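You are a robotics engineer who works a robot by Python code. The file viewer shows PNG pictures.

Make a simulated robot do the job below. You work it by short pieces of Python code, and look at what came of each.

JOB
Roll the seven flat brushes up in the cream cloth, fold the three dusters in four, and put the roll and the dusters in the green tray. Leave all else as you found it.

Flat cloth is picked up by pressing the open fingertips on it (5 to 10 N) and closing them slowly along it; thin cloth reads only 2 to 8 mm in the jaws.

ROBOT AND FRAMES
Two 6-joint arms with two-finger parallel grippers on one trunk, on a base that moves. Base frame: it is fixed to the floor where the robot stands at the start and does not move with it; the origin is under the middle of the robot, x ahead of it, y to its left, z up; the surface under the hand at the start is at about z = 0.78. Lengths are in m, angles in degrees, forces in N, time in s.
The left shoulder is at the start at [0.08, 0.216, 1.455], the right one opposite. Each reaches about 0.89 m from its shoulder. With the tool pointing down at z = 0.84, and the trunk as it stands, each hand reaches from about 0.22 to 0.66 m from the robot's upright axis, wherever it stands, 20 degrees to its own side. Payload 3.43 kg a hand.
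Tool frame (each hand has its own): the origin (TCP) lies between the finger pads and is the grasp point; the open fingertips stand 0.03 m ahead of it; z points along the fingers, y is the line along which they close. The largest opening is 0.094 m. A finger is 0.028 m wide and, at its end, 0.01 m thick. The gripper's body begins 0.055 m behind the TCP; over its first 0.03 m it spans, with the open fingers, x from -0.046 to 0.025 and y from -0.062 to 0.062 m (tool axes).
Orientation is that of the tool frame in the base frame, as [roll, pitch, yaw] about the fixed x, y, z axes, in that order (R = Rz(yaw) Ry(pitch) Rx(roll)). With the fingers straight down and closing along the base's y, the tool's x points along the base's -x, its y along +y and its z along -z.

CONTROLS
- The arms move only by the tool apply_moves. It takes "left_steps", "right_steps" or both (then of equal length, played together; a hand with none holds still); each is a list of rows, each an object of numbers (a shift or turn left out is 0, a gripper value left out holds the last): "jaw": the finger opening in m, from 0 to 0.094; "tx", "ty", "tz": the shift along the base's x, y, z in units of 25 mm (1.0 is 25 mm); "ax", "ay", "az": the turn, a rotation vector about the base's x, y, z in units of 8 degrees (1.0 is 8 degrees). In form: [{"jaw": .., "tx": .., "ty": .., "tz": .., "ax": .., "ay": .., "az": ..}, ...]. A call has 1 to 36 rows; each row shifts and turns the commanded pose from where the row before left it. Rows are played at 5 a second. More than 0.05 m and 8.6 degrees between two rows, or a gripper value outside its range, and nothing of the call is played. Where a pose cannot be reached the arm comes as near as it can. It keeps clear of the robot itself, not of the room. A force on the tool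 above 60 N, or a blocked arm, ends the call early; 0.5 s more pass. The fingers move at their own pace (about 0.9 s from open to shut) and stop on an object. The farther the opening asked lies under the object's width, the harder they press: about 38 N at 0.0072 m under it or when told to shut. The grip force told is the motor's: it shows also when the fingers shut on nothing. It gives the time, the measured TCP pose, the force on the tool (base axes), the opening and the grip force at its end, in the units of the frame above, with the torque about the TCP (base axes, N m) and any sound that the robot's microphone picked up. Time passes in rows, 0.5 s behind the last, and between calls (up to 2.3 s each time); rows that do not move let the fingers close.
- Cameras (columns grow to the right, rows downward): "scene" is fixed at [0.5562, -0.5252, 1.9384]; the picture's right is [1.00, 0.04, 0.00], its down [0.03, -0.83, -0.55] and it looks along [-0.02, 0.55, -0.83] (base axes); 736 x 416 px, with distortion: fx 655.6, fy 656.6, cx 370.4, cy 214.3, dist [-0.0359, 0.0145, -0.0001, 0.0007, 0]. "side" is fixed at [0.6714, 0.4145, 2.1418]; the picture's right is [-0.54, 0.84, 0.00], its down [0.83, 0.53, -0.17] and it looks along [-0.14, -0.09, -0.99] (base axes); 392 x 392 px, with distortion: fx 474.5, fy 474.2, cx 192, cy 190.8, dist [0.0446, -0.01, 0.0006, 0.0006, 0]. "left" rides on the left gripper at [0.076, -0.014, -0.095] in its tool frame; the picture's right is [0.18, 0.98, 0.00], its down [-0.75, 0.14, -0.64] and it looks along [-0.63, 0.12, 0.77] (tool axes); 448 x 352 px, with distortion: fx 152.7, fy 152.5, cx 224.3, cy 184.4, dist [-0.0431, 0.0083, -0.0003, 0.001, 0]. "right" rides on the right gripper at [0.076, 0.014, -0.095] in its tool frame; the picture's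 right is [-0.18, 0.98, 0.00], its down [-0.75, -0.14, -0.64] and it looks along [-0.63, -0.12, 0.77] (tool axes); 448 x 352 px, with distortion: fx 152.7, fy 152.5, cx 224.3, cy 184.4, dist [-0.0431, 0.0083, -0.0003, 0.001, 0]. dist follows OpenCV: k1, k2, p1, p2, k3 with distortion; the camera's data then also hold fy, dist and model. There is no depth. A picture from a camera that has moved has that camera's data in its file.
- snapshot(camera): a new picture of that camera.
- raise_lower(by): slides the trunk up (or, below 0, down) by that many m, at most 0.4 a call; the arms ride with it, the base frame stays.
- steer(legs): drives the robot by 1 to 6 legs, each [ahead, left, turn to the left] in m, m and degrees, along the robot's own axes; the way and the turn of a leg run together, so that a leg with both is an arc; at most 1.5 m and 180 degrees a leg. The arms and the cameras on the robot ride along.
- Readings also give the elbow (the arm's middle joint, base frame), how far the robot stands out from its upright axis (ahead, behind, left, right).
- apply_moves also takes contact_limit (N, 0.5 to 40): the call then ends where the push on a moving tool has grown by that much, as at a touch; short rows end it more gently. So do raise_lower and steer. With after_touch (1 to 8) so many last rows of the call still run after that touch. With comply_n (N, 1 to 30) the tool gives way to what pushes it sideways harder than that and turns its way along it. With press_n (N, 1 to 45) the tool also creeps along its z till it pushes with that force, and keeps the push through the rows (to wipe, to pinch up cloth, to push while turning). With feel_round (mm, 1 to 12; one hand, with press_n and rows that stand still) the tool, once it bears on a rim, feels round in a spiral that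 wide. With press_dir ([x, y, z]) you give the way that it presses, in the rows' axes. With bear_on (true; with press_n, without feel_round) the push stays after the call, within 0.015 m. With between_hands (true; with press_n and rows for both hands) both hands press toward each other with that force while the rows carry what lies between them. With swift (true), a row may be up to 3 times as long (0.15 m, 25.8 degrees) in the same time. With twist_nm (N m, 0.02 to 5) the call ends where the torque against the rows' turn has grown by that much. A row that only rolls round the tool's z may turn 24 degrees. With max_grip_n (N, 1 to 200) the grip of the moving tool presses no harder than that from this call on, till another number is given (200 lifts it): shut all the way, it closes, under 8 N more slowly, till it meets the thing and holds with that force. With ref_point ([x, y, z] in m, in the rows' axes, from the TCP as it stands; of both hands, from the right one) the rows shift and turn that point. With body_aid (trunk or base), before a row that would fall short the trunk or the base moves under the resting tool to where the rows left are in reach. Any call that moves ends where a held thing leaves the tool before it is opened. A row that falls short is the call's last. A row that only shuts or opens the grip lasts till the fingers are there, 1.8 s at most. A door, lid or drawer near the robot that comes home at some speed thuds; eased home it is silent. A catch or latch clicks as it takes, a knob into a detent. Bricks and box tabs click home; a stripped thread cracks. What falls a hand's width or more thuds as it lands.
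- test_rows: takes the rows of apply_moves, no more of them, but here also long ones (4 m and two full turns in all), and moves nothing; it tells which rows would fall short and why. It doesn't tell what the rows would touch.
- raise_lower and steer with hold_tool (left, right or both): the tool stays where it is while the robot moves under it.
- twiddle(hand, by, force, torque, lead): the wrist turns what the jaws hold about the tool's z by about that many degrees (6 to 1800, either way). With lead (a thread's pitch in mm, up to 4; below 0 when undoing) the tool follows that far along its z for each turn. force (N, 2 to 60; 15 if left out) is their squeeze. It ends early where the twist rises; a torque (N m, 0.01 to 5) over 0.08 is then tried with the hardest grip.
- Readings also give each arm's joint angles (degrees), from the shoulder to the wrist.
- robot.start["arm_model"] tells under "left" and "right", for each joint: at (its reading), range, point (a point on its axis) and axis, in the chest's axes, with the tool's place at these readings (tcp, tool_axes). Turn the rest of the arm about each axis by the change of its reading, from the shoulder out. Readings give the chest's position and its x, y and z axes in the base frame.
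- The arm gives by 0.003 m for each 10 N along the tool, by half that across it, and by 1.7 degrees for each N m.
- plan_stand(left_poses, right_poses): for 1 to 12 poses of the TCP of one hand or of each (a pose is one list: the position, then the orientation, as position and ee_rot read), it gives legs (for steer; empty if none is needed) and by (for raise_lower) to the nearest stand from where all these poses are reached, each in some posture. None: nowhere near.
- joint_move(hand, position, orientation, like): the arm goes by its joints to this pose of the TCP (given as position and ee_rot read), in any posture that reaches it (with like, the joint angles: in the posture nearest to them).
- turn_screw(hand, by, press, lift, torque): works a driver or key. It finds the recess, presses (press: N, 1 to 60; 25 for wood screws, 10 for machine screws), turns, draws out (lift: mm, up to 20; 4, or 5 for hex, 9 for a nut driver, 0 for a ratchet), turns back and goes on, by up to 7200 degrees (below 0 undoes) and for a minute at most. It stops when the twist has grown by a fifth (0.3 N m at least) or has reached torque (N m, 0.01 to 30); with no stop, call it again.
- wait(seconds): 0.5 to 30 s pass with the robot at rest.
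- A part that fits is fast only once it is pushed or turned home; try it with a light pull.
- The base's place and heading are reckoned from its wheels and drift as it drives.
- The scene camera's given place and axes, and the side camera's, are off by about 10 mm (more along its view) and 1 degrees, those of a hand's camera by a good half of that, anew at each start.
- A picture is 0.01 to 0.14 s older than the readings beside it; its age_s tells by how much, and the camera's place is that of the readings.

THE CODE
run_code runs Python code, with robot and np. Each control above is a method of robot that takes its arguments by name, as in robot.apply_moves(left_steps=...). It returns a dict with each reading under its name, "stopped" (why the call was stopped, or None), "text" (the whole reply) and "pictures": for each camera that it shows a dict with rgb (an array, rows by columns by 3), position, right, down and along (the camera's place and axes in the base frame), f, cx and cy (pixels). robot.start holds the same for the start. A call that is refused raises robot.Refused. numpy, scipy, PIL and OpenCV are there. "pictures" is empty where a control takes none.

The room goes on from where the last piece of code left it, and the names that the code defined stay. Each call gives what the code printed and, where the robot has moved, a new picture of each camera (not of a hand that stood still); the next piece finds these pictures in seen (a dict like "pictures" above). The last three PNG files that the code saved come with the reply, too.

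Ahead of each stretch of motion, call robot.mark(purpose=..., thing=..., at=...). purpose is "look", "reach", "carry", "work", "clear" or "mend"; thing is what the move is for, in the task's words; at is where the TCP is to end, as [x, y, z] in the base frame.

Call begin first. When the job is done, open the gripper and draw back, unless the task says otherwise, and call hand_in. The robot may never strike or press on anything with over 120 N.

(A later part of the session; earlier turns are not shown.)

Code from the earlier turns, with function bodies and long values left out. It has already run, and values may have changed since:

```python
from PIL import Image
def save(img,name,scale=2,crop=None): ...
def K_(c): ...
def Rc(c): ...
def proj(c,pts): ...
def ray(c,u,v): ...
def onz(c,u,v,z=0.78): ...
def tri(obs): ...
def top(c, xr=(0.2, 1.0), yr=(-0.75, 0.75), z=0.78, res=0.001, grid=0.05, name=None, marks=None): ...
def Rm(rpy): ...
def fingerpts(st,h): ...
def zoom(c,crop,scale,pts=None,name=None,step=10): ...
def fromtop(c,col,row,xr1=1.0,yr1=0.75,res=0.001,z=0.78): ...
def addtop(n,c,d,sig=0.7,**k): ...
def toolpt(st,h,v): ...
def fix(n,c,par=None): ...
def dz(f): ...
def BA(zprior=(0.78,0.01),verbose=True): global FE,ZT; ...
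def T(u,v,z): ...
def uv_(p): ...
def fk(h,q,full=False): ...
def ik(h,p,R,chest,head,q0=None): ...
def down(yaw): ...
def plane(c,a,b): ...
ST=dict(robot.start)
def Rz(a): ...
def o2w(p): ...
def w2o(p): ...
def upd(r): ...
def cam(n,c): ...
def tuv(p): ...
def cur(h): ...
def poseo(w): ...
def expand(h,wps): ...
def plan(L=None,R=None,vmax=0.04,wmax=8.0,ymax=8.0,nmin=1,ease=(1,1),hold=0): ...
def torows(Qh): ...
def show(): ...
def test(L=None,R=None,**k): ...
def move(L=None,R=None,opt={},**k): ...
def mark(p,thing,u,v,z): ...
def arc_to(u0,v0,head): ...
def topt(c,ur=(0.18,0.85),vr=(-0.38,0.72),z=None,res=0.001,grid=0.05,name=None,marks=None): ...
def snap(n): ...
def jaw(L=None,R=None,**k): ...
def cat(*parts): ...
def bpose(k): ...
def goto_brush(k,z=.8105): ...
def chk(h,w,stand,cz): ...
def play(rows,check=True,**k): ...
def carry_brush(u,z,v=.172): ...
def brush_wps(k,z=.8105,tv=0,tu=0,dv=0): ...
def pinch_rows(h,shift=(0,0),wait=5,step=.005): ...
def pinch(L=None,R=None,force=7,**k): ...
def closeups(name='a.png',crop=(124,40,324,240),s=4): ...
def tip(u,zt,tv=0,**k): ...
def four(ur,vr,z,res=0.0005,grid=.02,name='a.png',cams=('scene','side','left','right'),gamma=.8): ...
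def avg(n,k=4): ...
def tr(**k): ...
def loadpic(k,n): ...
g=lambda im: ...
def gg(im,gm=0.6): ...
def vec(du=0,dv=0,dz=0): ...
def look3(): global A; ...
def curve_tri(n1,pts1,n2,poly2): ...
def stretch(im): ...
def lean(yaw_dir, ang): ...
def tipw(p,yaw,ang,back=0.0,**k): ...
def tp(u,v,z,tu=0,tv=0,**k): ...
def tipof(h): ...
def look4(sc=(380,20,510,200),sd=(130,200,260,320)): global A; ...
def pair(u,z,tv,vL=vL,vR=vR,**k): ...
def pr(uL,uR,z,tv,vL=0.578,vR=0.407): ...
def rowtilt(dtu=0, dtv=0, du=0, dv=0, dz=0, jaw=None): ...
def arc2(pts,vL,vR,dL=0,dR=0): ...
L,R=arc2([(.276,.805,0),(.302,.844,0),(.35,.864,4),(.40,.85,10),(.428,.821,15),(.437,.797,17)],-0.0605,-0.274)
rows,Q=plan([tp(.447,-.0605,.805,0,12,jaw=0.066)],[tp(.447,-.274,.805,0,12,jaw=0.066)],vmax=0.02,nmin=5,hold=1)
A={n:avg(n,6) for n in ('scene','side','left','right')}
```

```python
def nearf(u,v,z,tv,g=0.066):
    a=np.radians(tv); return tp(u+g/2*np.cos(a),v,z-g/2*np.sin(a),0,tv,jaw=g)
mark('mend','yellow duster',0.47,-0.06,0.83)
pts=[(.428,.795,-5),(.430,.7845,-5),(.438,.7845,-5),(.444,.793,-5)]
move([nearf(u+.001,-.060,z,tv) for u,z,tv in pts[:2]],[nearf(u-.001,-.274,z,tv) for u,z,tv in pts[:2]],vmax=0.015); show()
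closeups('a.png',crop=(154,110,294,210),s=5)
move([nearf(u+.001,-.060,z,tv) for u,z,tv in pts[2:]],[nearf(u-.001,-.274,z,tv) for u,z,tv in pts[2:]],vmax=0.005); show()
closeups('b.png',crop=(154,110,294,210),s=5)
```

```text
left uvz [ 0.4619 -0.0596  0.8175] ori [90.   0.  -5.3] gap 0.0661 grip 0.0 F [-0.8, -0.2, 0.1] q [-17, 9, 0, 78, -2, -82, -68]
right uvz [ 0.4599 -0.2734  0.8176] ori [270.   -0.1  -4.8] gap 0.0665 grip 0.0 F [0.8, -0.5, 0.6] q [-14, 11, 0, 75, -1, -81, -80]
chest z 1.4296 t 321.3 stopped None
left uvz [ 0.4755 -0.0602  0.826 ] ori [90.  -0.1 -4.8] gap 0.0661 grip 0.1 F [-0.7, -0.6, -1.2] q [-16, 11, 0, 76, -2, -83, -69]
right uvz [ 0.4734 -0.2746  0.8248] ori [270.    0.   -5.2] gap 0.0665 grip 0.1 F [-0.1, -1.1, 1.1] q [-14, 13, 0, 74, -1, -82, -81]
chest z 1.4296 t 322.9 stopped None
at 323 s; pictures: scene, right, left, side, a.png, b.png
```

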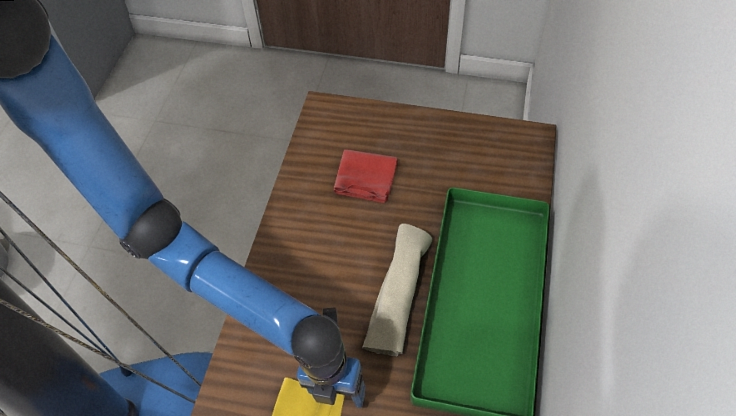

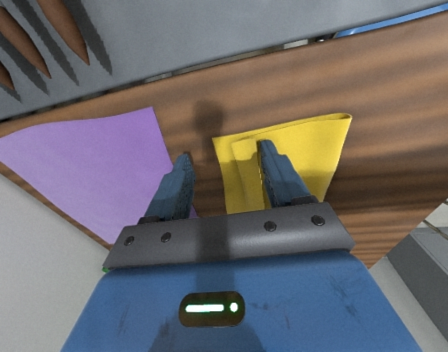

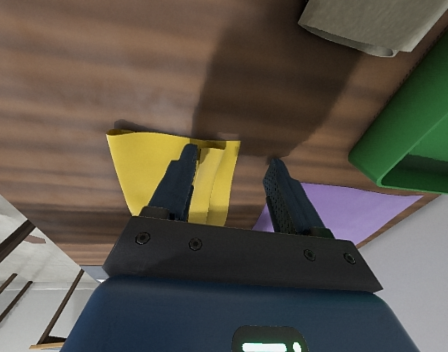

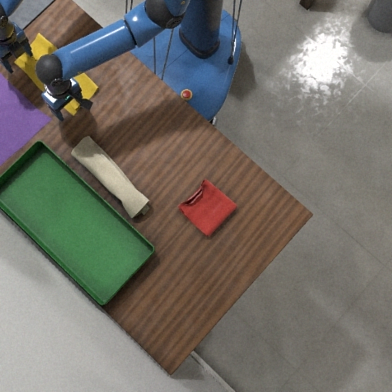

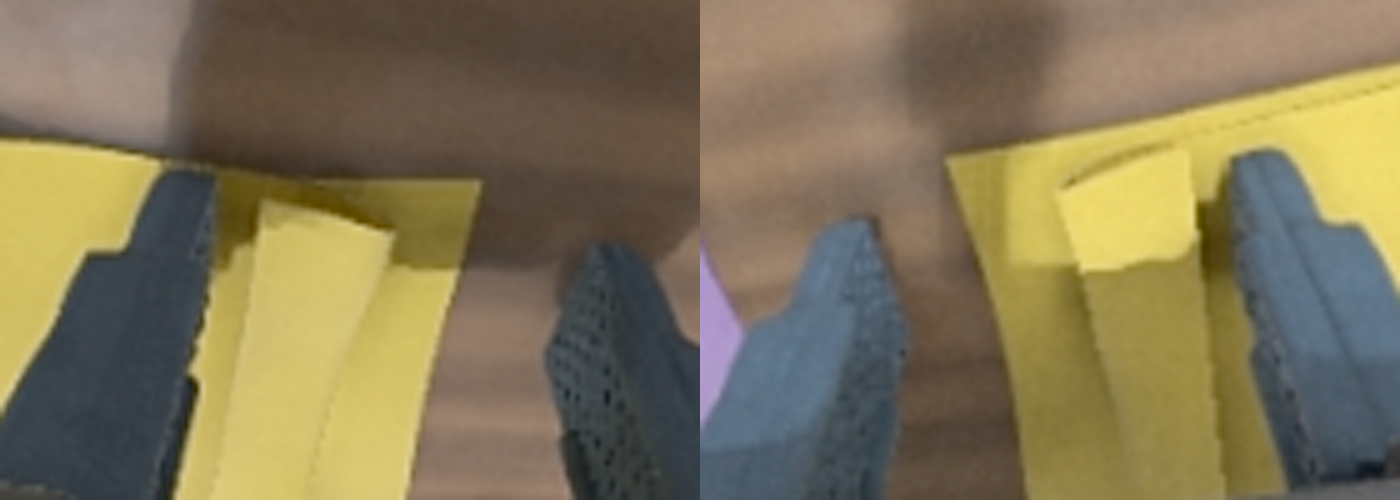

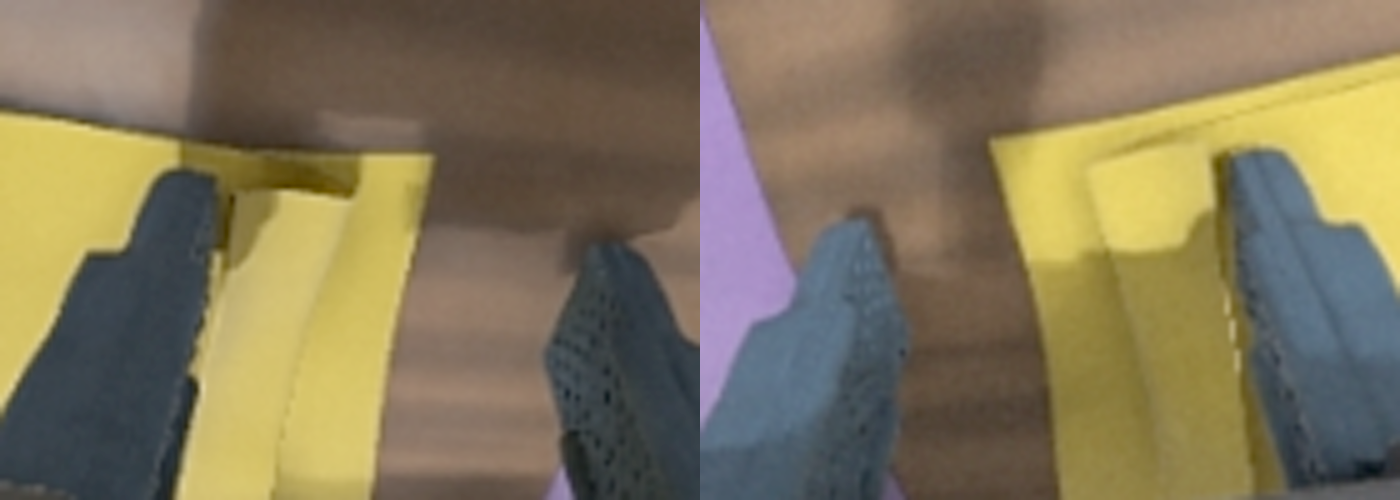

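```python
pts=[(.448,.801,-5),(.457,.807,-5),(.470,.806,-5),(.484,.800,-5)]
move([nearf(u+.001,-.060,z,tv) for u,z,tv in pts],[nearf(u-.001,-.274,z,tv) for u,z,tv in pts],vmax=0.007); show()
closeups('b.png',crop=(104,80,344,240),s=3)
four((0.30,0.54),(-0.36,0.02),ZT+0.006,res=0.0006,grid=.02,name='a.png',gamma=1)
```

```text
left uvz [ 0.5148 -0.06    0.8326] ori [90.   0.1 -5.2] gap 0.0661 grip 0.1 F [-0.6, -0.6, 0.7] q [-14, 17, 0, 69, -2, -81, -71]
right uvz [ 0.5127 -0.274   0.8337] ori [270.    0.   -5.2] gap 0.0665 grip 0.1 F [1.2, -1.6, 2.1] q [-13, 20, 0, 66, -1, -80, -82]
chest z 1.4296 t 325.2 stopped None
at 325 s; pictures: scene, right, left, side, b.png, a.png
```

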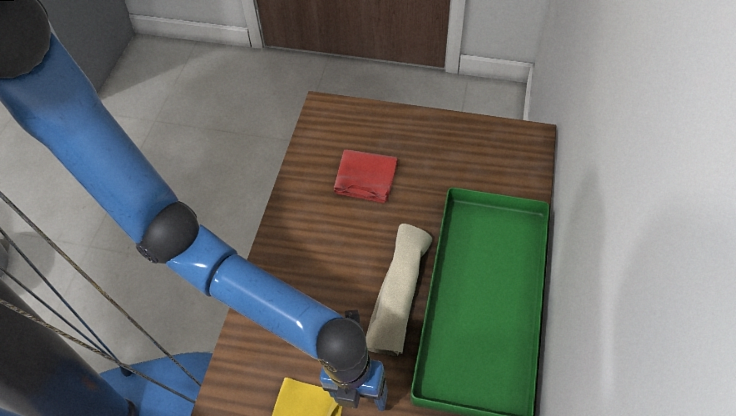

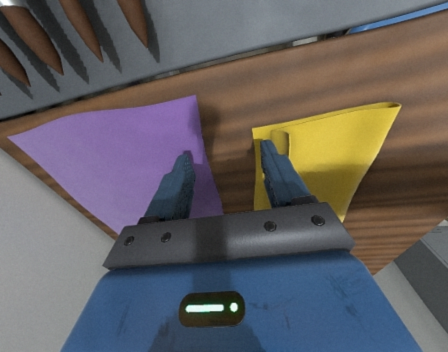

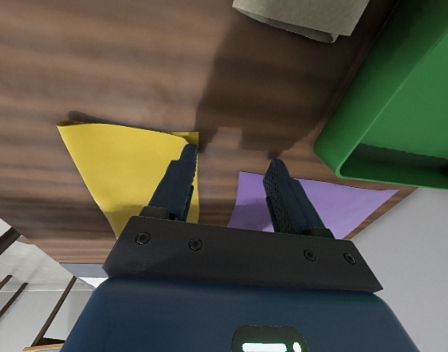

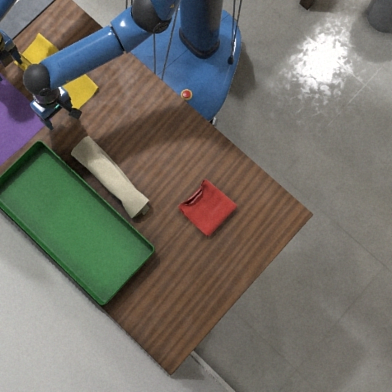

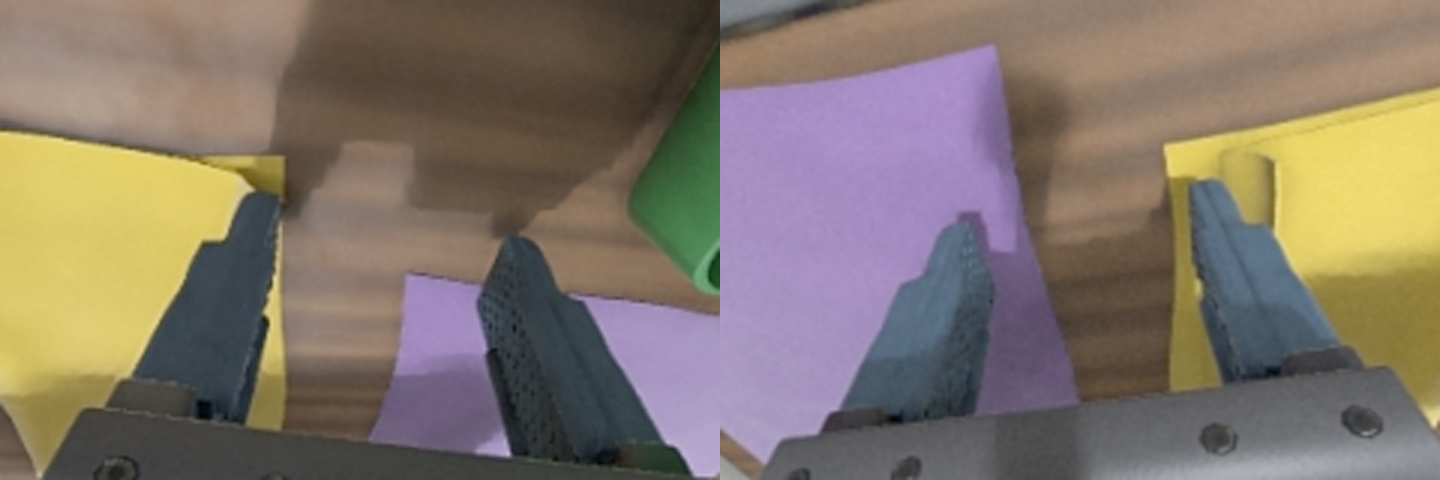

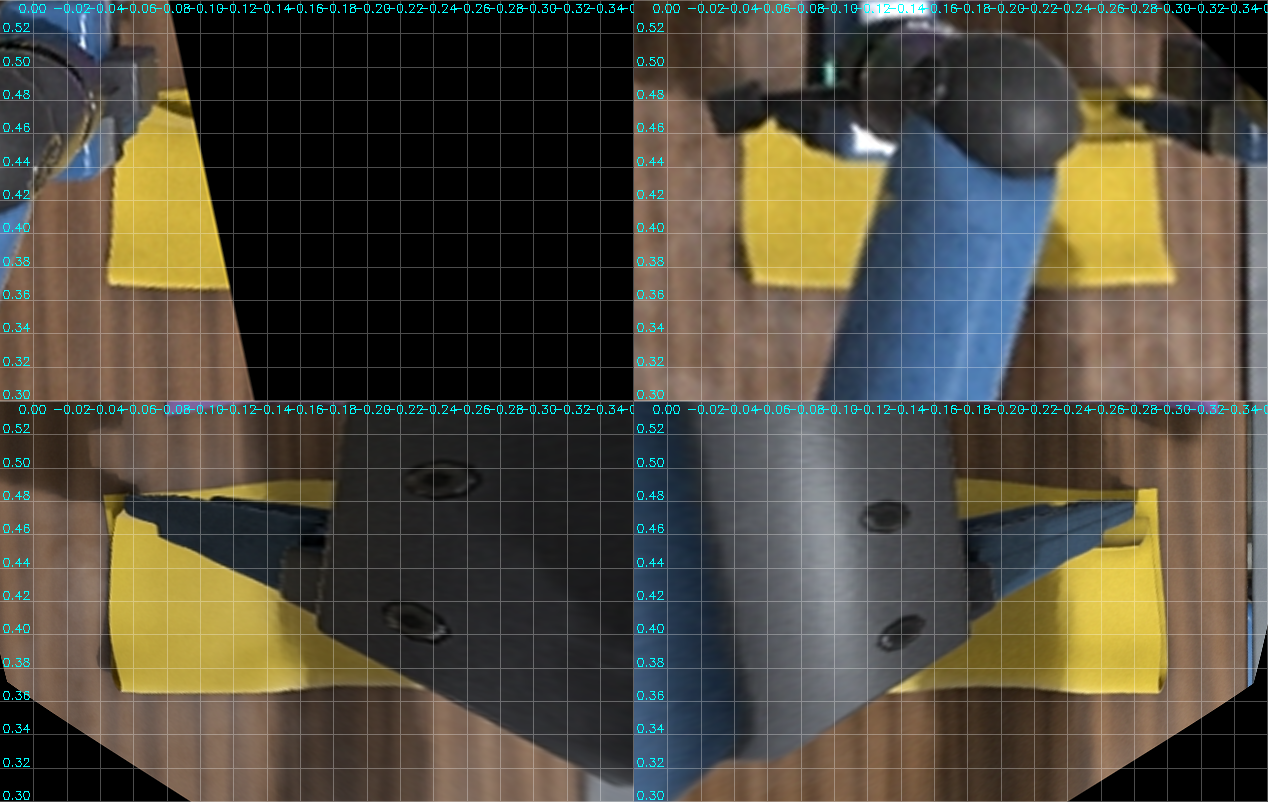

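```python
A={n:avg(n,6) for n in ('scene','side','left','right')}
Image.fromarray(np.hstack([gg(zoom(A['left'],(140,115,230,225),8,step=10),1.2),gg(zoom(A['right'],(235,110,325,220),8,step=10),1.2)])).save('b.png')
Image.fromarray(gg(zoom(A['scene'],(265,360,385,416),10,step=10),1.1)).save('a.png')
Image.fromarray(gg(zoom(A['side'],(0,25,105,120),10,step=10),1.1)).save('c.png')
```

```text
at 325 s; pictures: b.png, a.png, c.png
```

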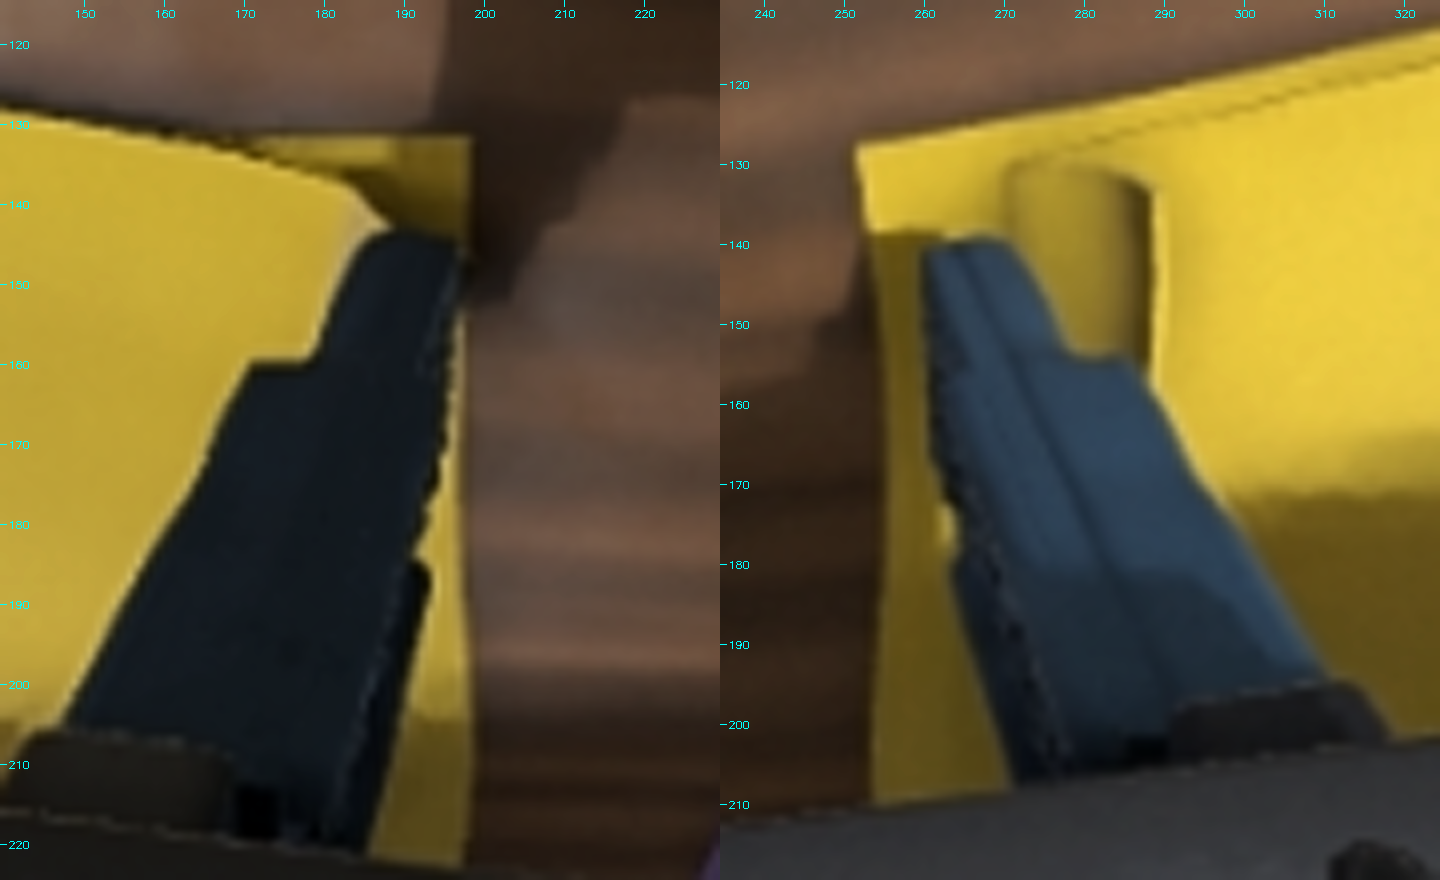

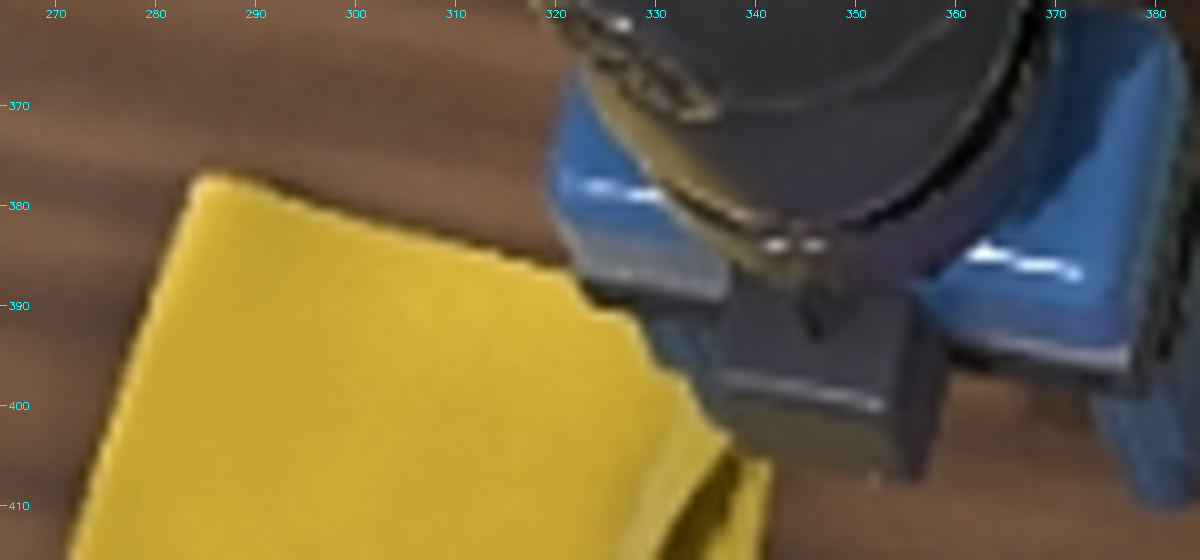

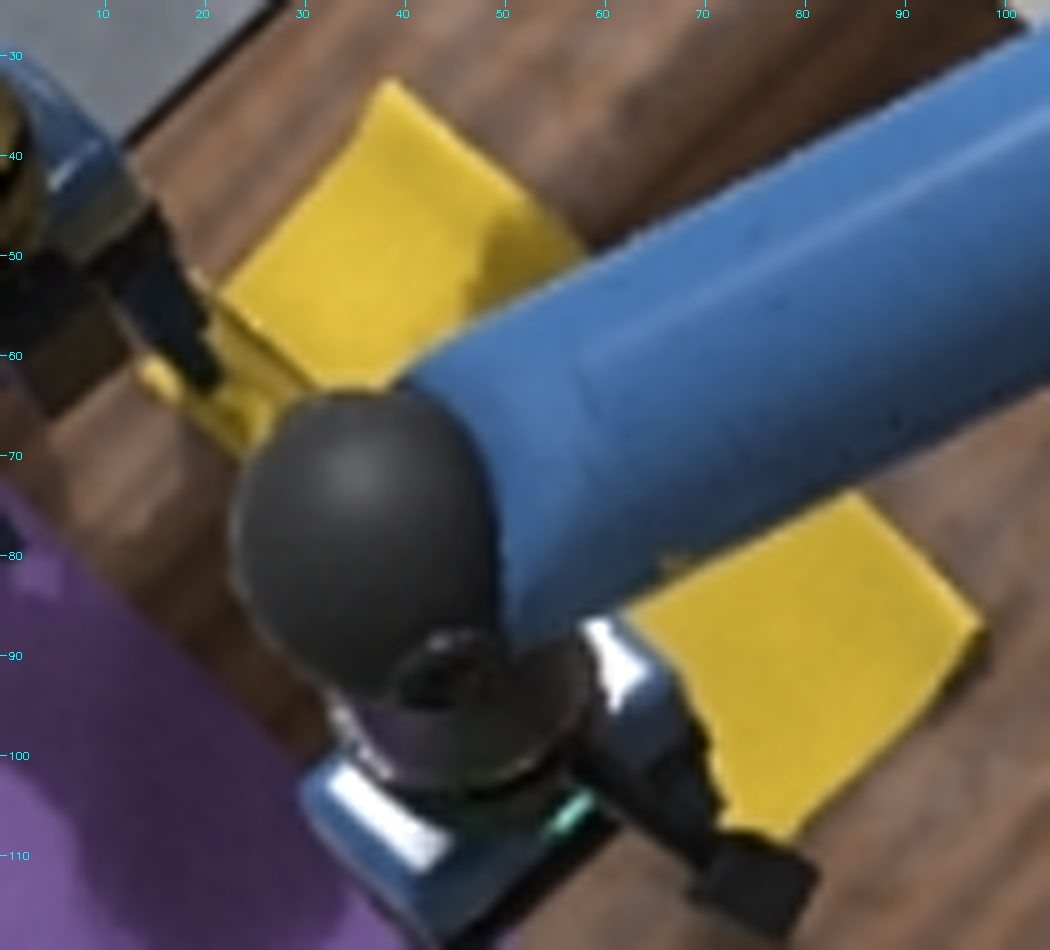

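```python
print(tr(right=(288,133),side=(20.5,53.5)))
for z in (.79,.795,.80,.805): print(z,np.round(tuv(onz(A['right'],288,133,z)),4),np.round(tuv(onz(A['side'],20.5,53.5,z)),4),np.round(tuv(onz(A['right'],270.5,131,z)),4))
```

```text
(array([ 0.4564, -0.2877,  0.7929]), [array([ 0., -0.]), array([0., 0.])])
0.79 [ 0.4557 -0.2864  0.79  ] [ 0.4561 -0.2895  0.79  ] [ 0.4712 -0.2906  0.79  ]
0.795 [ 0.457  -0.2887  0.795 ] [ 0.4566 -0.2865  0.795 ] [ 0.4719 -0.2927  0.795 ]
0.8 [ 0.4582 -0.2909  0.8   ] [ 0.4571 -0.2835  0.8   ] [ 0.4726 -0.2948  0.8   ]
0.805 [ 0.4595 -0.2932  0.805 ] [ 0.4576 -0.2804  0.805 ] [ 0.4733 -0.2969  0.805 ]
at 325 s; pictures: none, as the robot has not moved
```

```python
pts=[(.478,.813,-5),(.452,.812,-5),(.445,.80,-5),(.447,.788,-5)]
move(R=[nearf(u,-.272,z,tv) for u,z,tv in pts],vmax=0.02)
pts=[(.457,.7885,-5),(.464,.7945,-5),(.475,.798,-5),(.492,.794,-5)]
move([nearf(u,-.060,z,-5) for u,z in ((.485,.80),(.486,.799),(.489,.797),(.494,.794))],[nearf(u,-.272,z,tv) for u,z,tv in pts],vmax=0.008); show()
closeups('b.png',crop=(104,80,344,240),s=3)
four((0.30,0.54),(-0.36,0.02),ZT+0.006,res=0.0006,grid=.02,name='a.png',gamma=1)
```

```text
left uvz [ 0.5239 -0.0598  0.8268] ori [90.   0.1 -5.2] gap 0.0661 grip 0.0 F [-0.3, 0.7, 0.3] q [-14, 19, 0, 65, -2, -79, -71]
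right uvz [ 0.5219 -0.2723  0.8261] ori [270.1   0.3  -4.9] gap 0.0665 grip 0.0 F [1.4, -0.7, 2.1] q [-13, 22, 0, 60, 0, -78, -82]
chest z 1.4296 t 328.8 stopped None
at 329 s; pictures: scene, right, left, side, b.png, a.png
```

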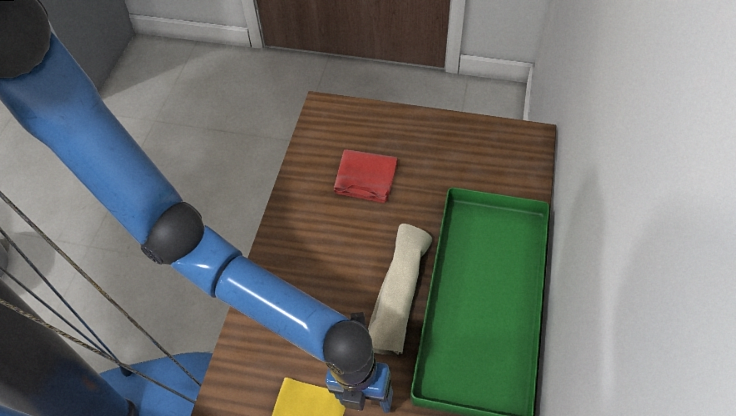

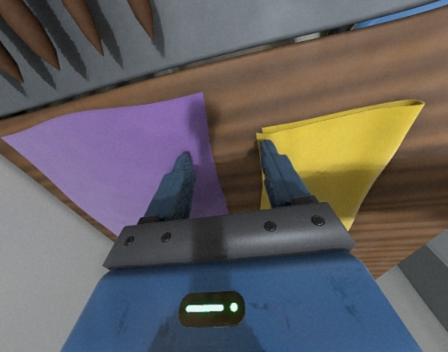

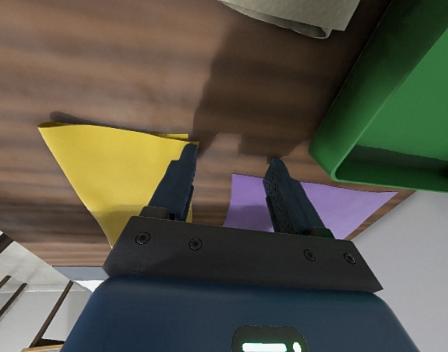

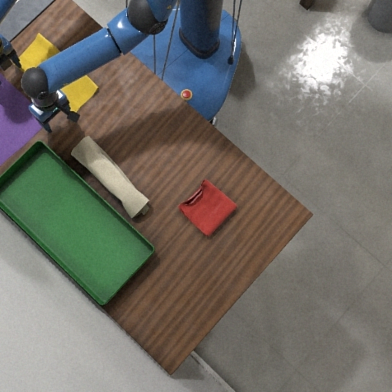

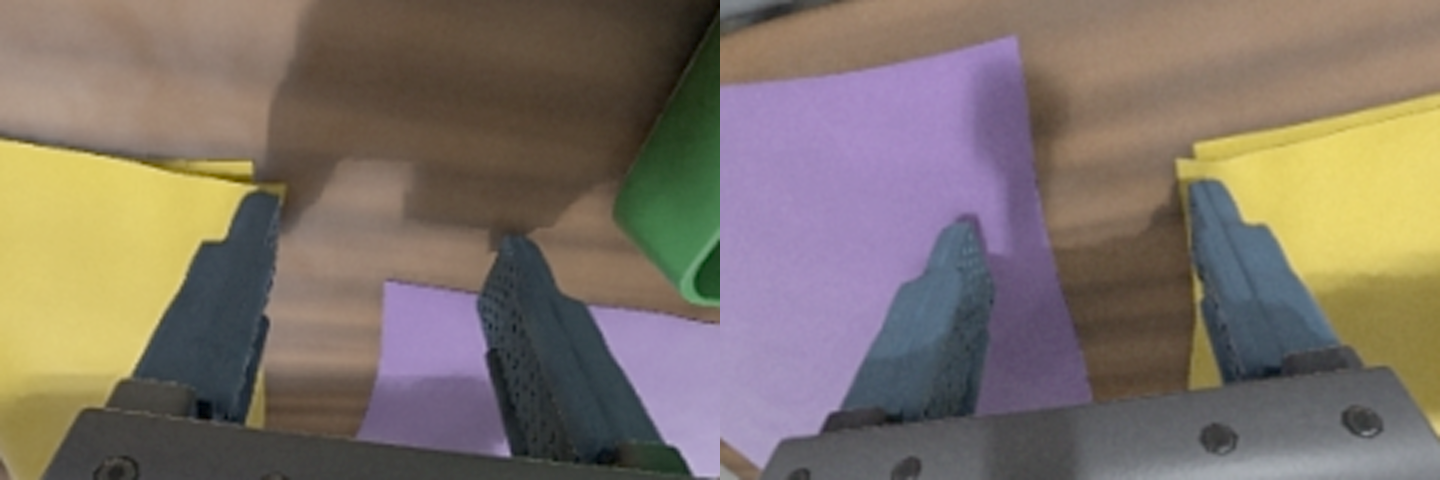

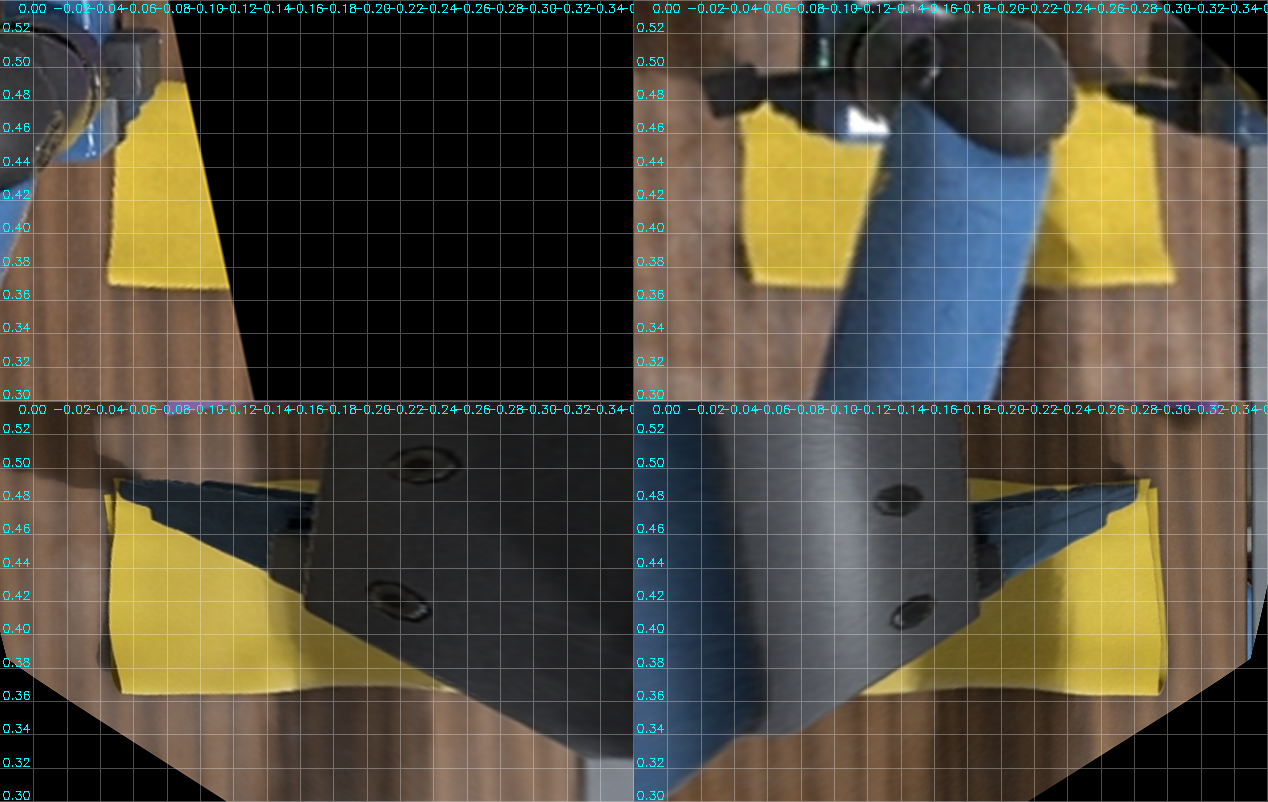

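```python
mark('reach','yellow duster',0.432,-0.275,0.817)
L=[dict(u=0.522,z=0.865,tv=-3),dict(u=0.50,v=0.02,z=0.91,tv=0,jaw=0.045),dict(u=0.48,v=0.12,z=0.92,jaw=0.034)]
R=[dict(u=0.52,z=0.865,tv=-3,yaw=258),dict(u=0.46,v=-0.277,z=0.862,tv=0,yaw=205,tu=2,jaw=0.052),tp(.432,-.274,.812,2.8,0,yaw=180,jaw=0.05)]
move(L,R); show()
four((0.33,0.53),(-0.34,0.0),ZT+0.004,res=0.0005,grid=.02,name='a.png',gamma=1)
topt(snap('right'),ur=(0.35,0.51),vr=(-0.33,-0.21),z=ZT+0.004,res=0.0002,grid=.01,name='b.png');
```

```text
left uvz [0.4801 0.1204 0.9204] ori [90.  -0.1  0.2] gap 0.035 grip 0.1 F [-1.0, -1.6, 0.1] q [9, 10, 0, 94, 0, -105, -94]
right uvz [ 0.4317 -0.2749  0.8426] ori [179.7   2.8  -0. ] gap 0.0517 grip 0.0 F [1.6, 0.4, 1.7] q [-13, 8, 0, 83, 3, -91, 8]
chest z 1.4296 t 331.9 stopped None
at 332 s; pictures: scene, right, left, side, a.png, b.png
```

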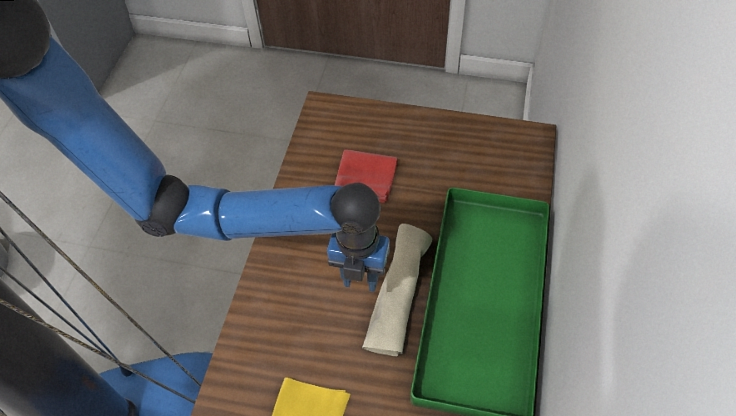

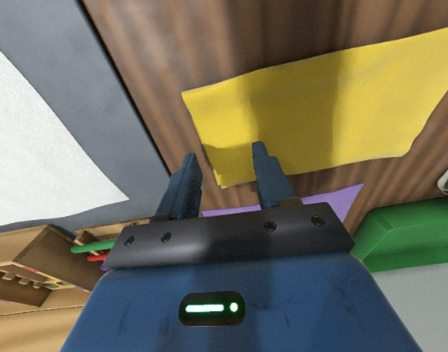

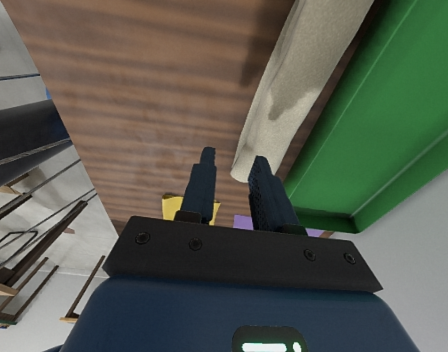

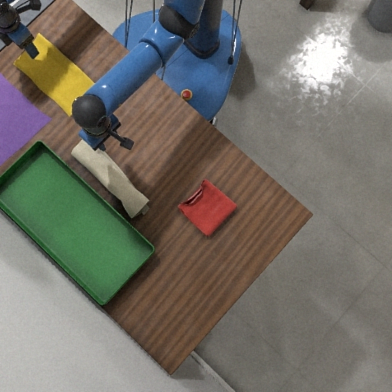

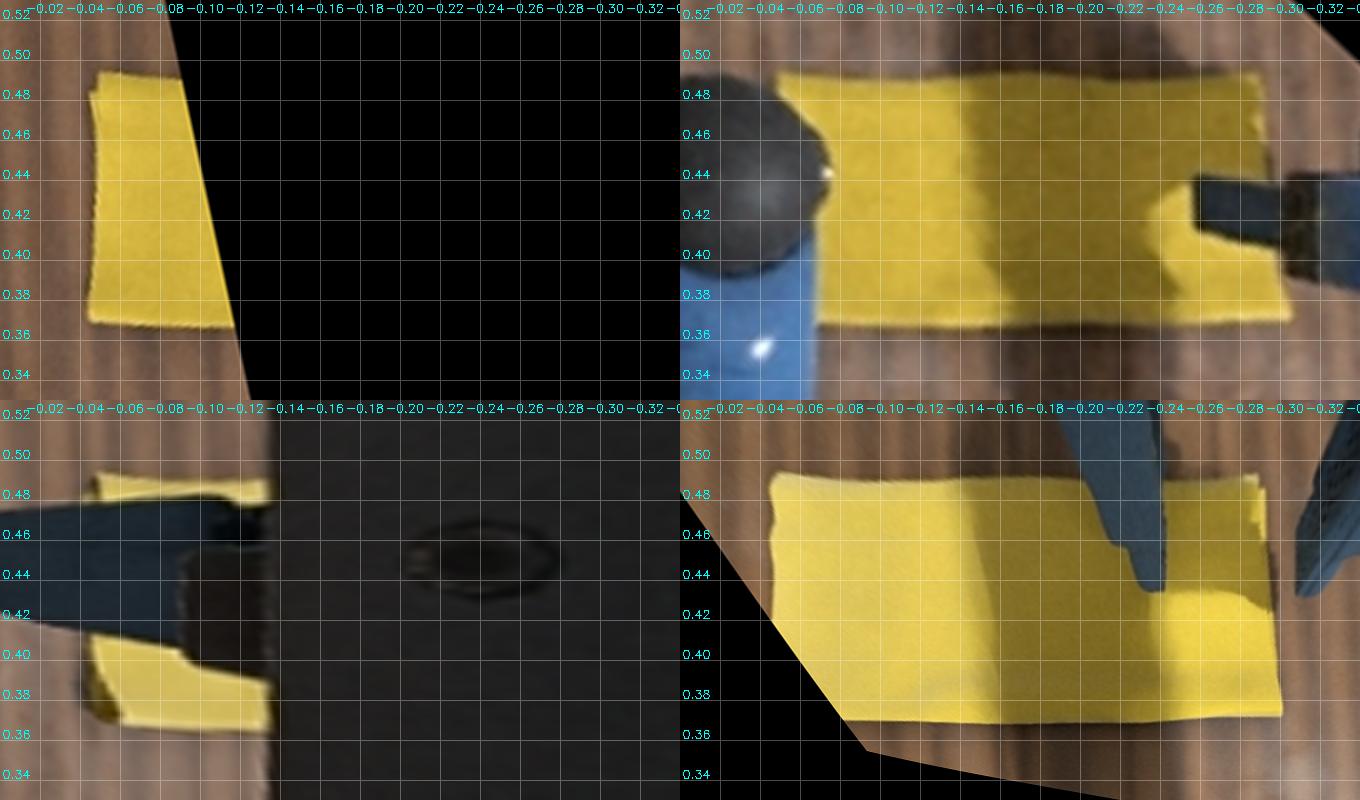

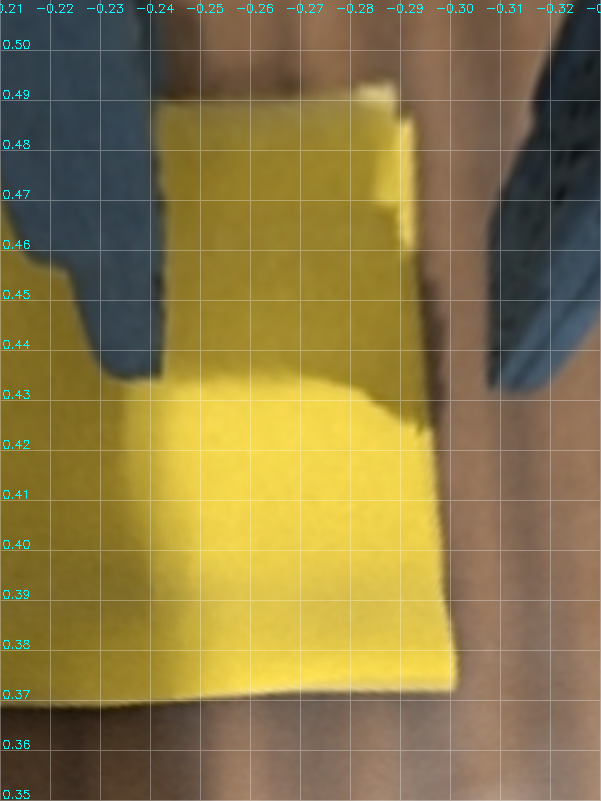

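```python
def scoop(h,inward,g0=None,force=7,wait=4,dh=0.0024,shift=0.0012,step=0.005,th0=None,gmin=0.012):
    # inward: unit (u,v) direction from the outer finger to the inner one
    g0=g0 or ST[h+'_finger_gap']; c=cur(h); iu,iv=inward
    th=th0 if th0 is not None else (c[4]*iv-c[5]*iu)
    rows=[{'tx':0.0} for _ in range(wait)]; g=g0
    while g>0:
        g=g-step if g-step>gmin else 0.0
        t=max(th,min(6.5,np.degrees(dh/(max(g,0.012)+0.006)))); d=t-th; th=t
        rows.append(rowtilt(dtu=d*iv,dtv=-d*iu,du=shift*iu,dv=shift*iv,jaw=g))
    rows+=[{'jaw':0.0}]*3
    return play({h:rows},check=False,press_n=force,press_dir=[0,0,-1],max_grip_n=200)
mark('reach','yellow duster',0.432,-0.27,0.812)
move(R=[tp(.432,-.2755,.7855,2.6,0,yaw=180)],vmax=0.02)
scoop('right',(0,1)); show(); print(tipof('right'))
four((0.33,0.53),(-0.34,0.0),ZT+0.004,res=0.0005,grid=.02,name='a.png',gamma=1)
A={n:avg(n,4) for n in ('scene','side','left','right')}
Image.fromarray(gg(zoom(A['right'],(130,60,330,230),6,step=10),1)).save('b.png')
```

```text
left uvz [0.4801 0.1202 0.9204] ori [90.   0.   0.2] gap 0.035 grip 0.1 F [-1.0, -1.8, 0.0] q [9, 10, 0, 94, 0, -105, -94]
right uvz [ 0.4327 -0.2693  0.8114] ori [180.    6.1   0.1] gap 0.0057 grip 24.4 F [-0.5, -1.0, 6.3] q [-12, 9, 0, 76, 6, -85, 7]
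chest z 1.4296 t 336.1 stopped None
[ 0.4327 -0.2661  0.7816]
at 336 s; pictures: scene, right, side, a.png, b.png
```

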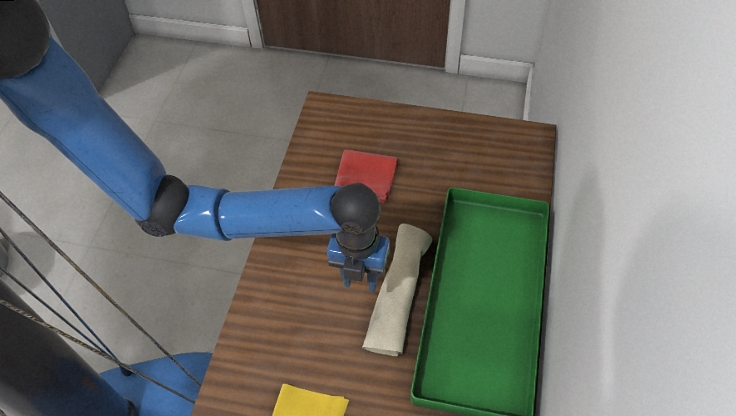

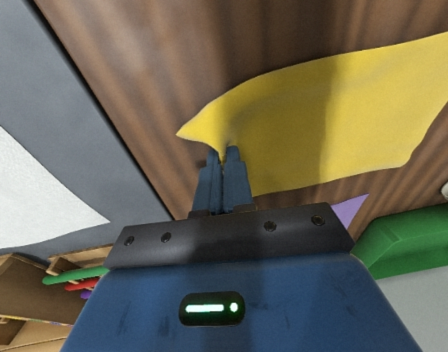

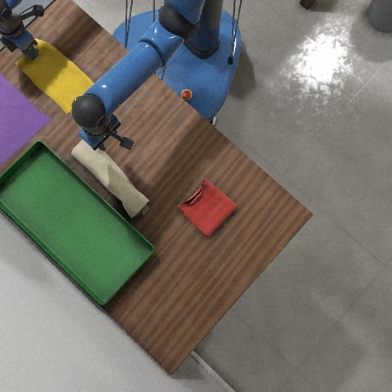

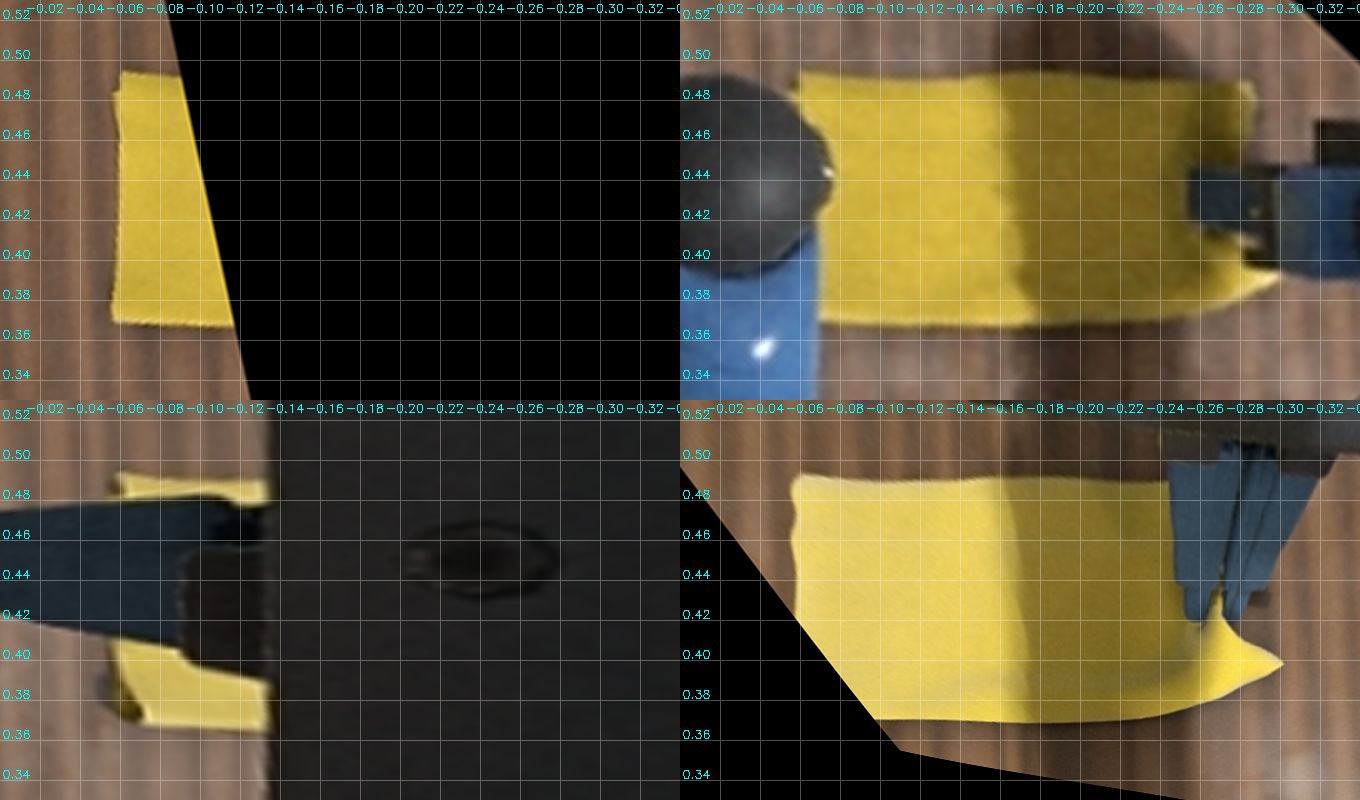

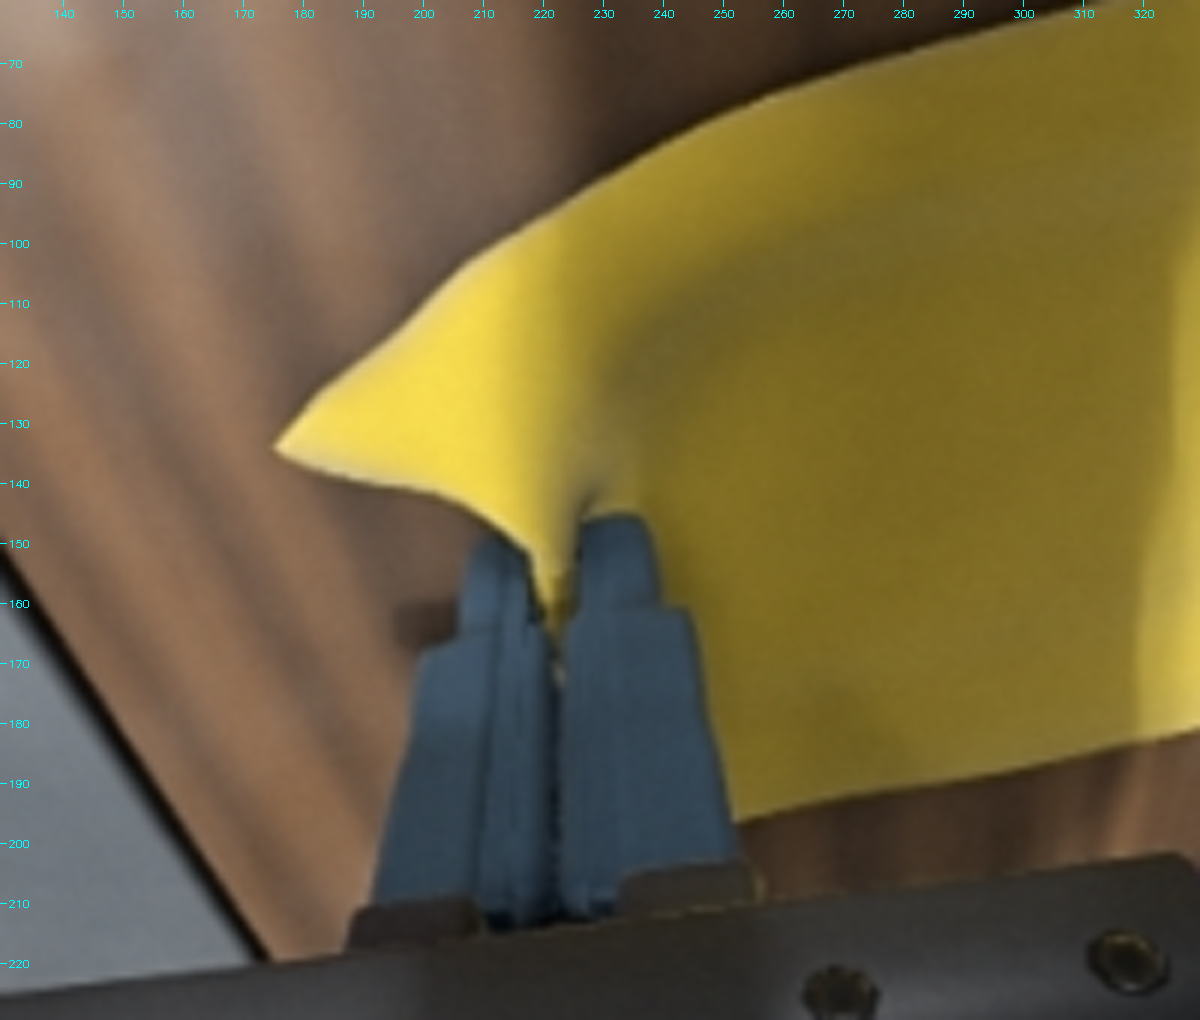

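```python
pts=[(-.26,.806,5),(-.235,.844,2),(-.185,.864,-6),(-.138,.851,-13),(-.112,.825,-18),(-.102,.803,-20)]
R=[tp(.4315,v,z,tu,0) for v,z,tu in pts]
mark('work','yellow duster',R[-1]['u'],R[-1]['v'],R[-1]['z'])
move(R=R,vmax=0.024); show()
four((0.33,0.53),(-0.24,0.0),ZT+0.010,res=0.0004,grid=.02,name='a.png',gamma=1)
closeups('b.png',crop=(104,60,344,240),s=3)
```

```text
left uvz [0.4804 0.12   0.9202] ori [90.   0.   0.2] gap 0.035 grip 0.1 F [-0.6, -1.2, -0.2] q [9, 10, 0, 94, 0, -105, -94]
right uvz [ 0.431  -0.0915  0.8297] ori [180.  -19.5   0.1] gap 0.0053 grip 23.3 F [-0.5, -1.5, 1.5] q [-43, 30, 0, 46, -15, -89, 40]
chest z 1.4296 t 338.9 stopped None
at 339 s; pictures: scene, right, side, a.png, b.png
```

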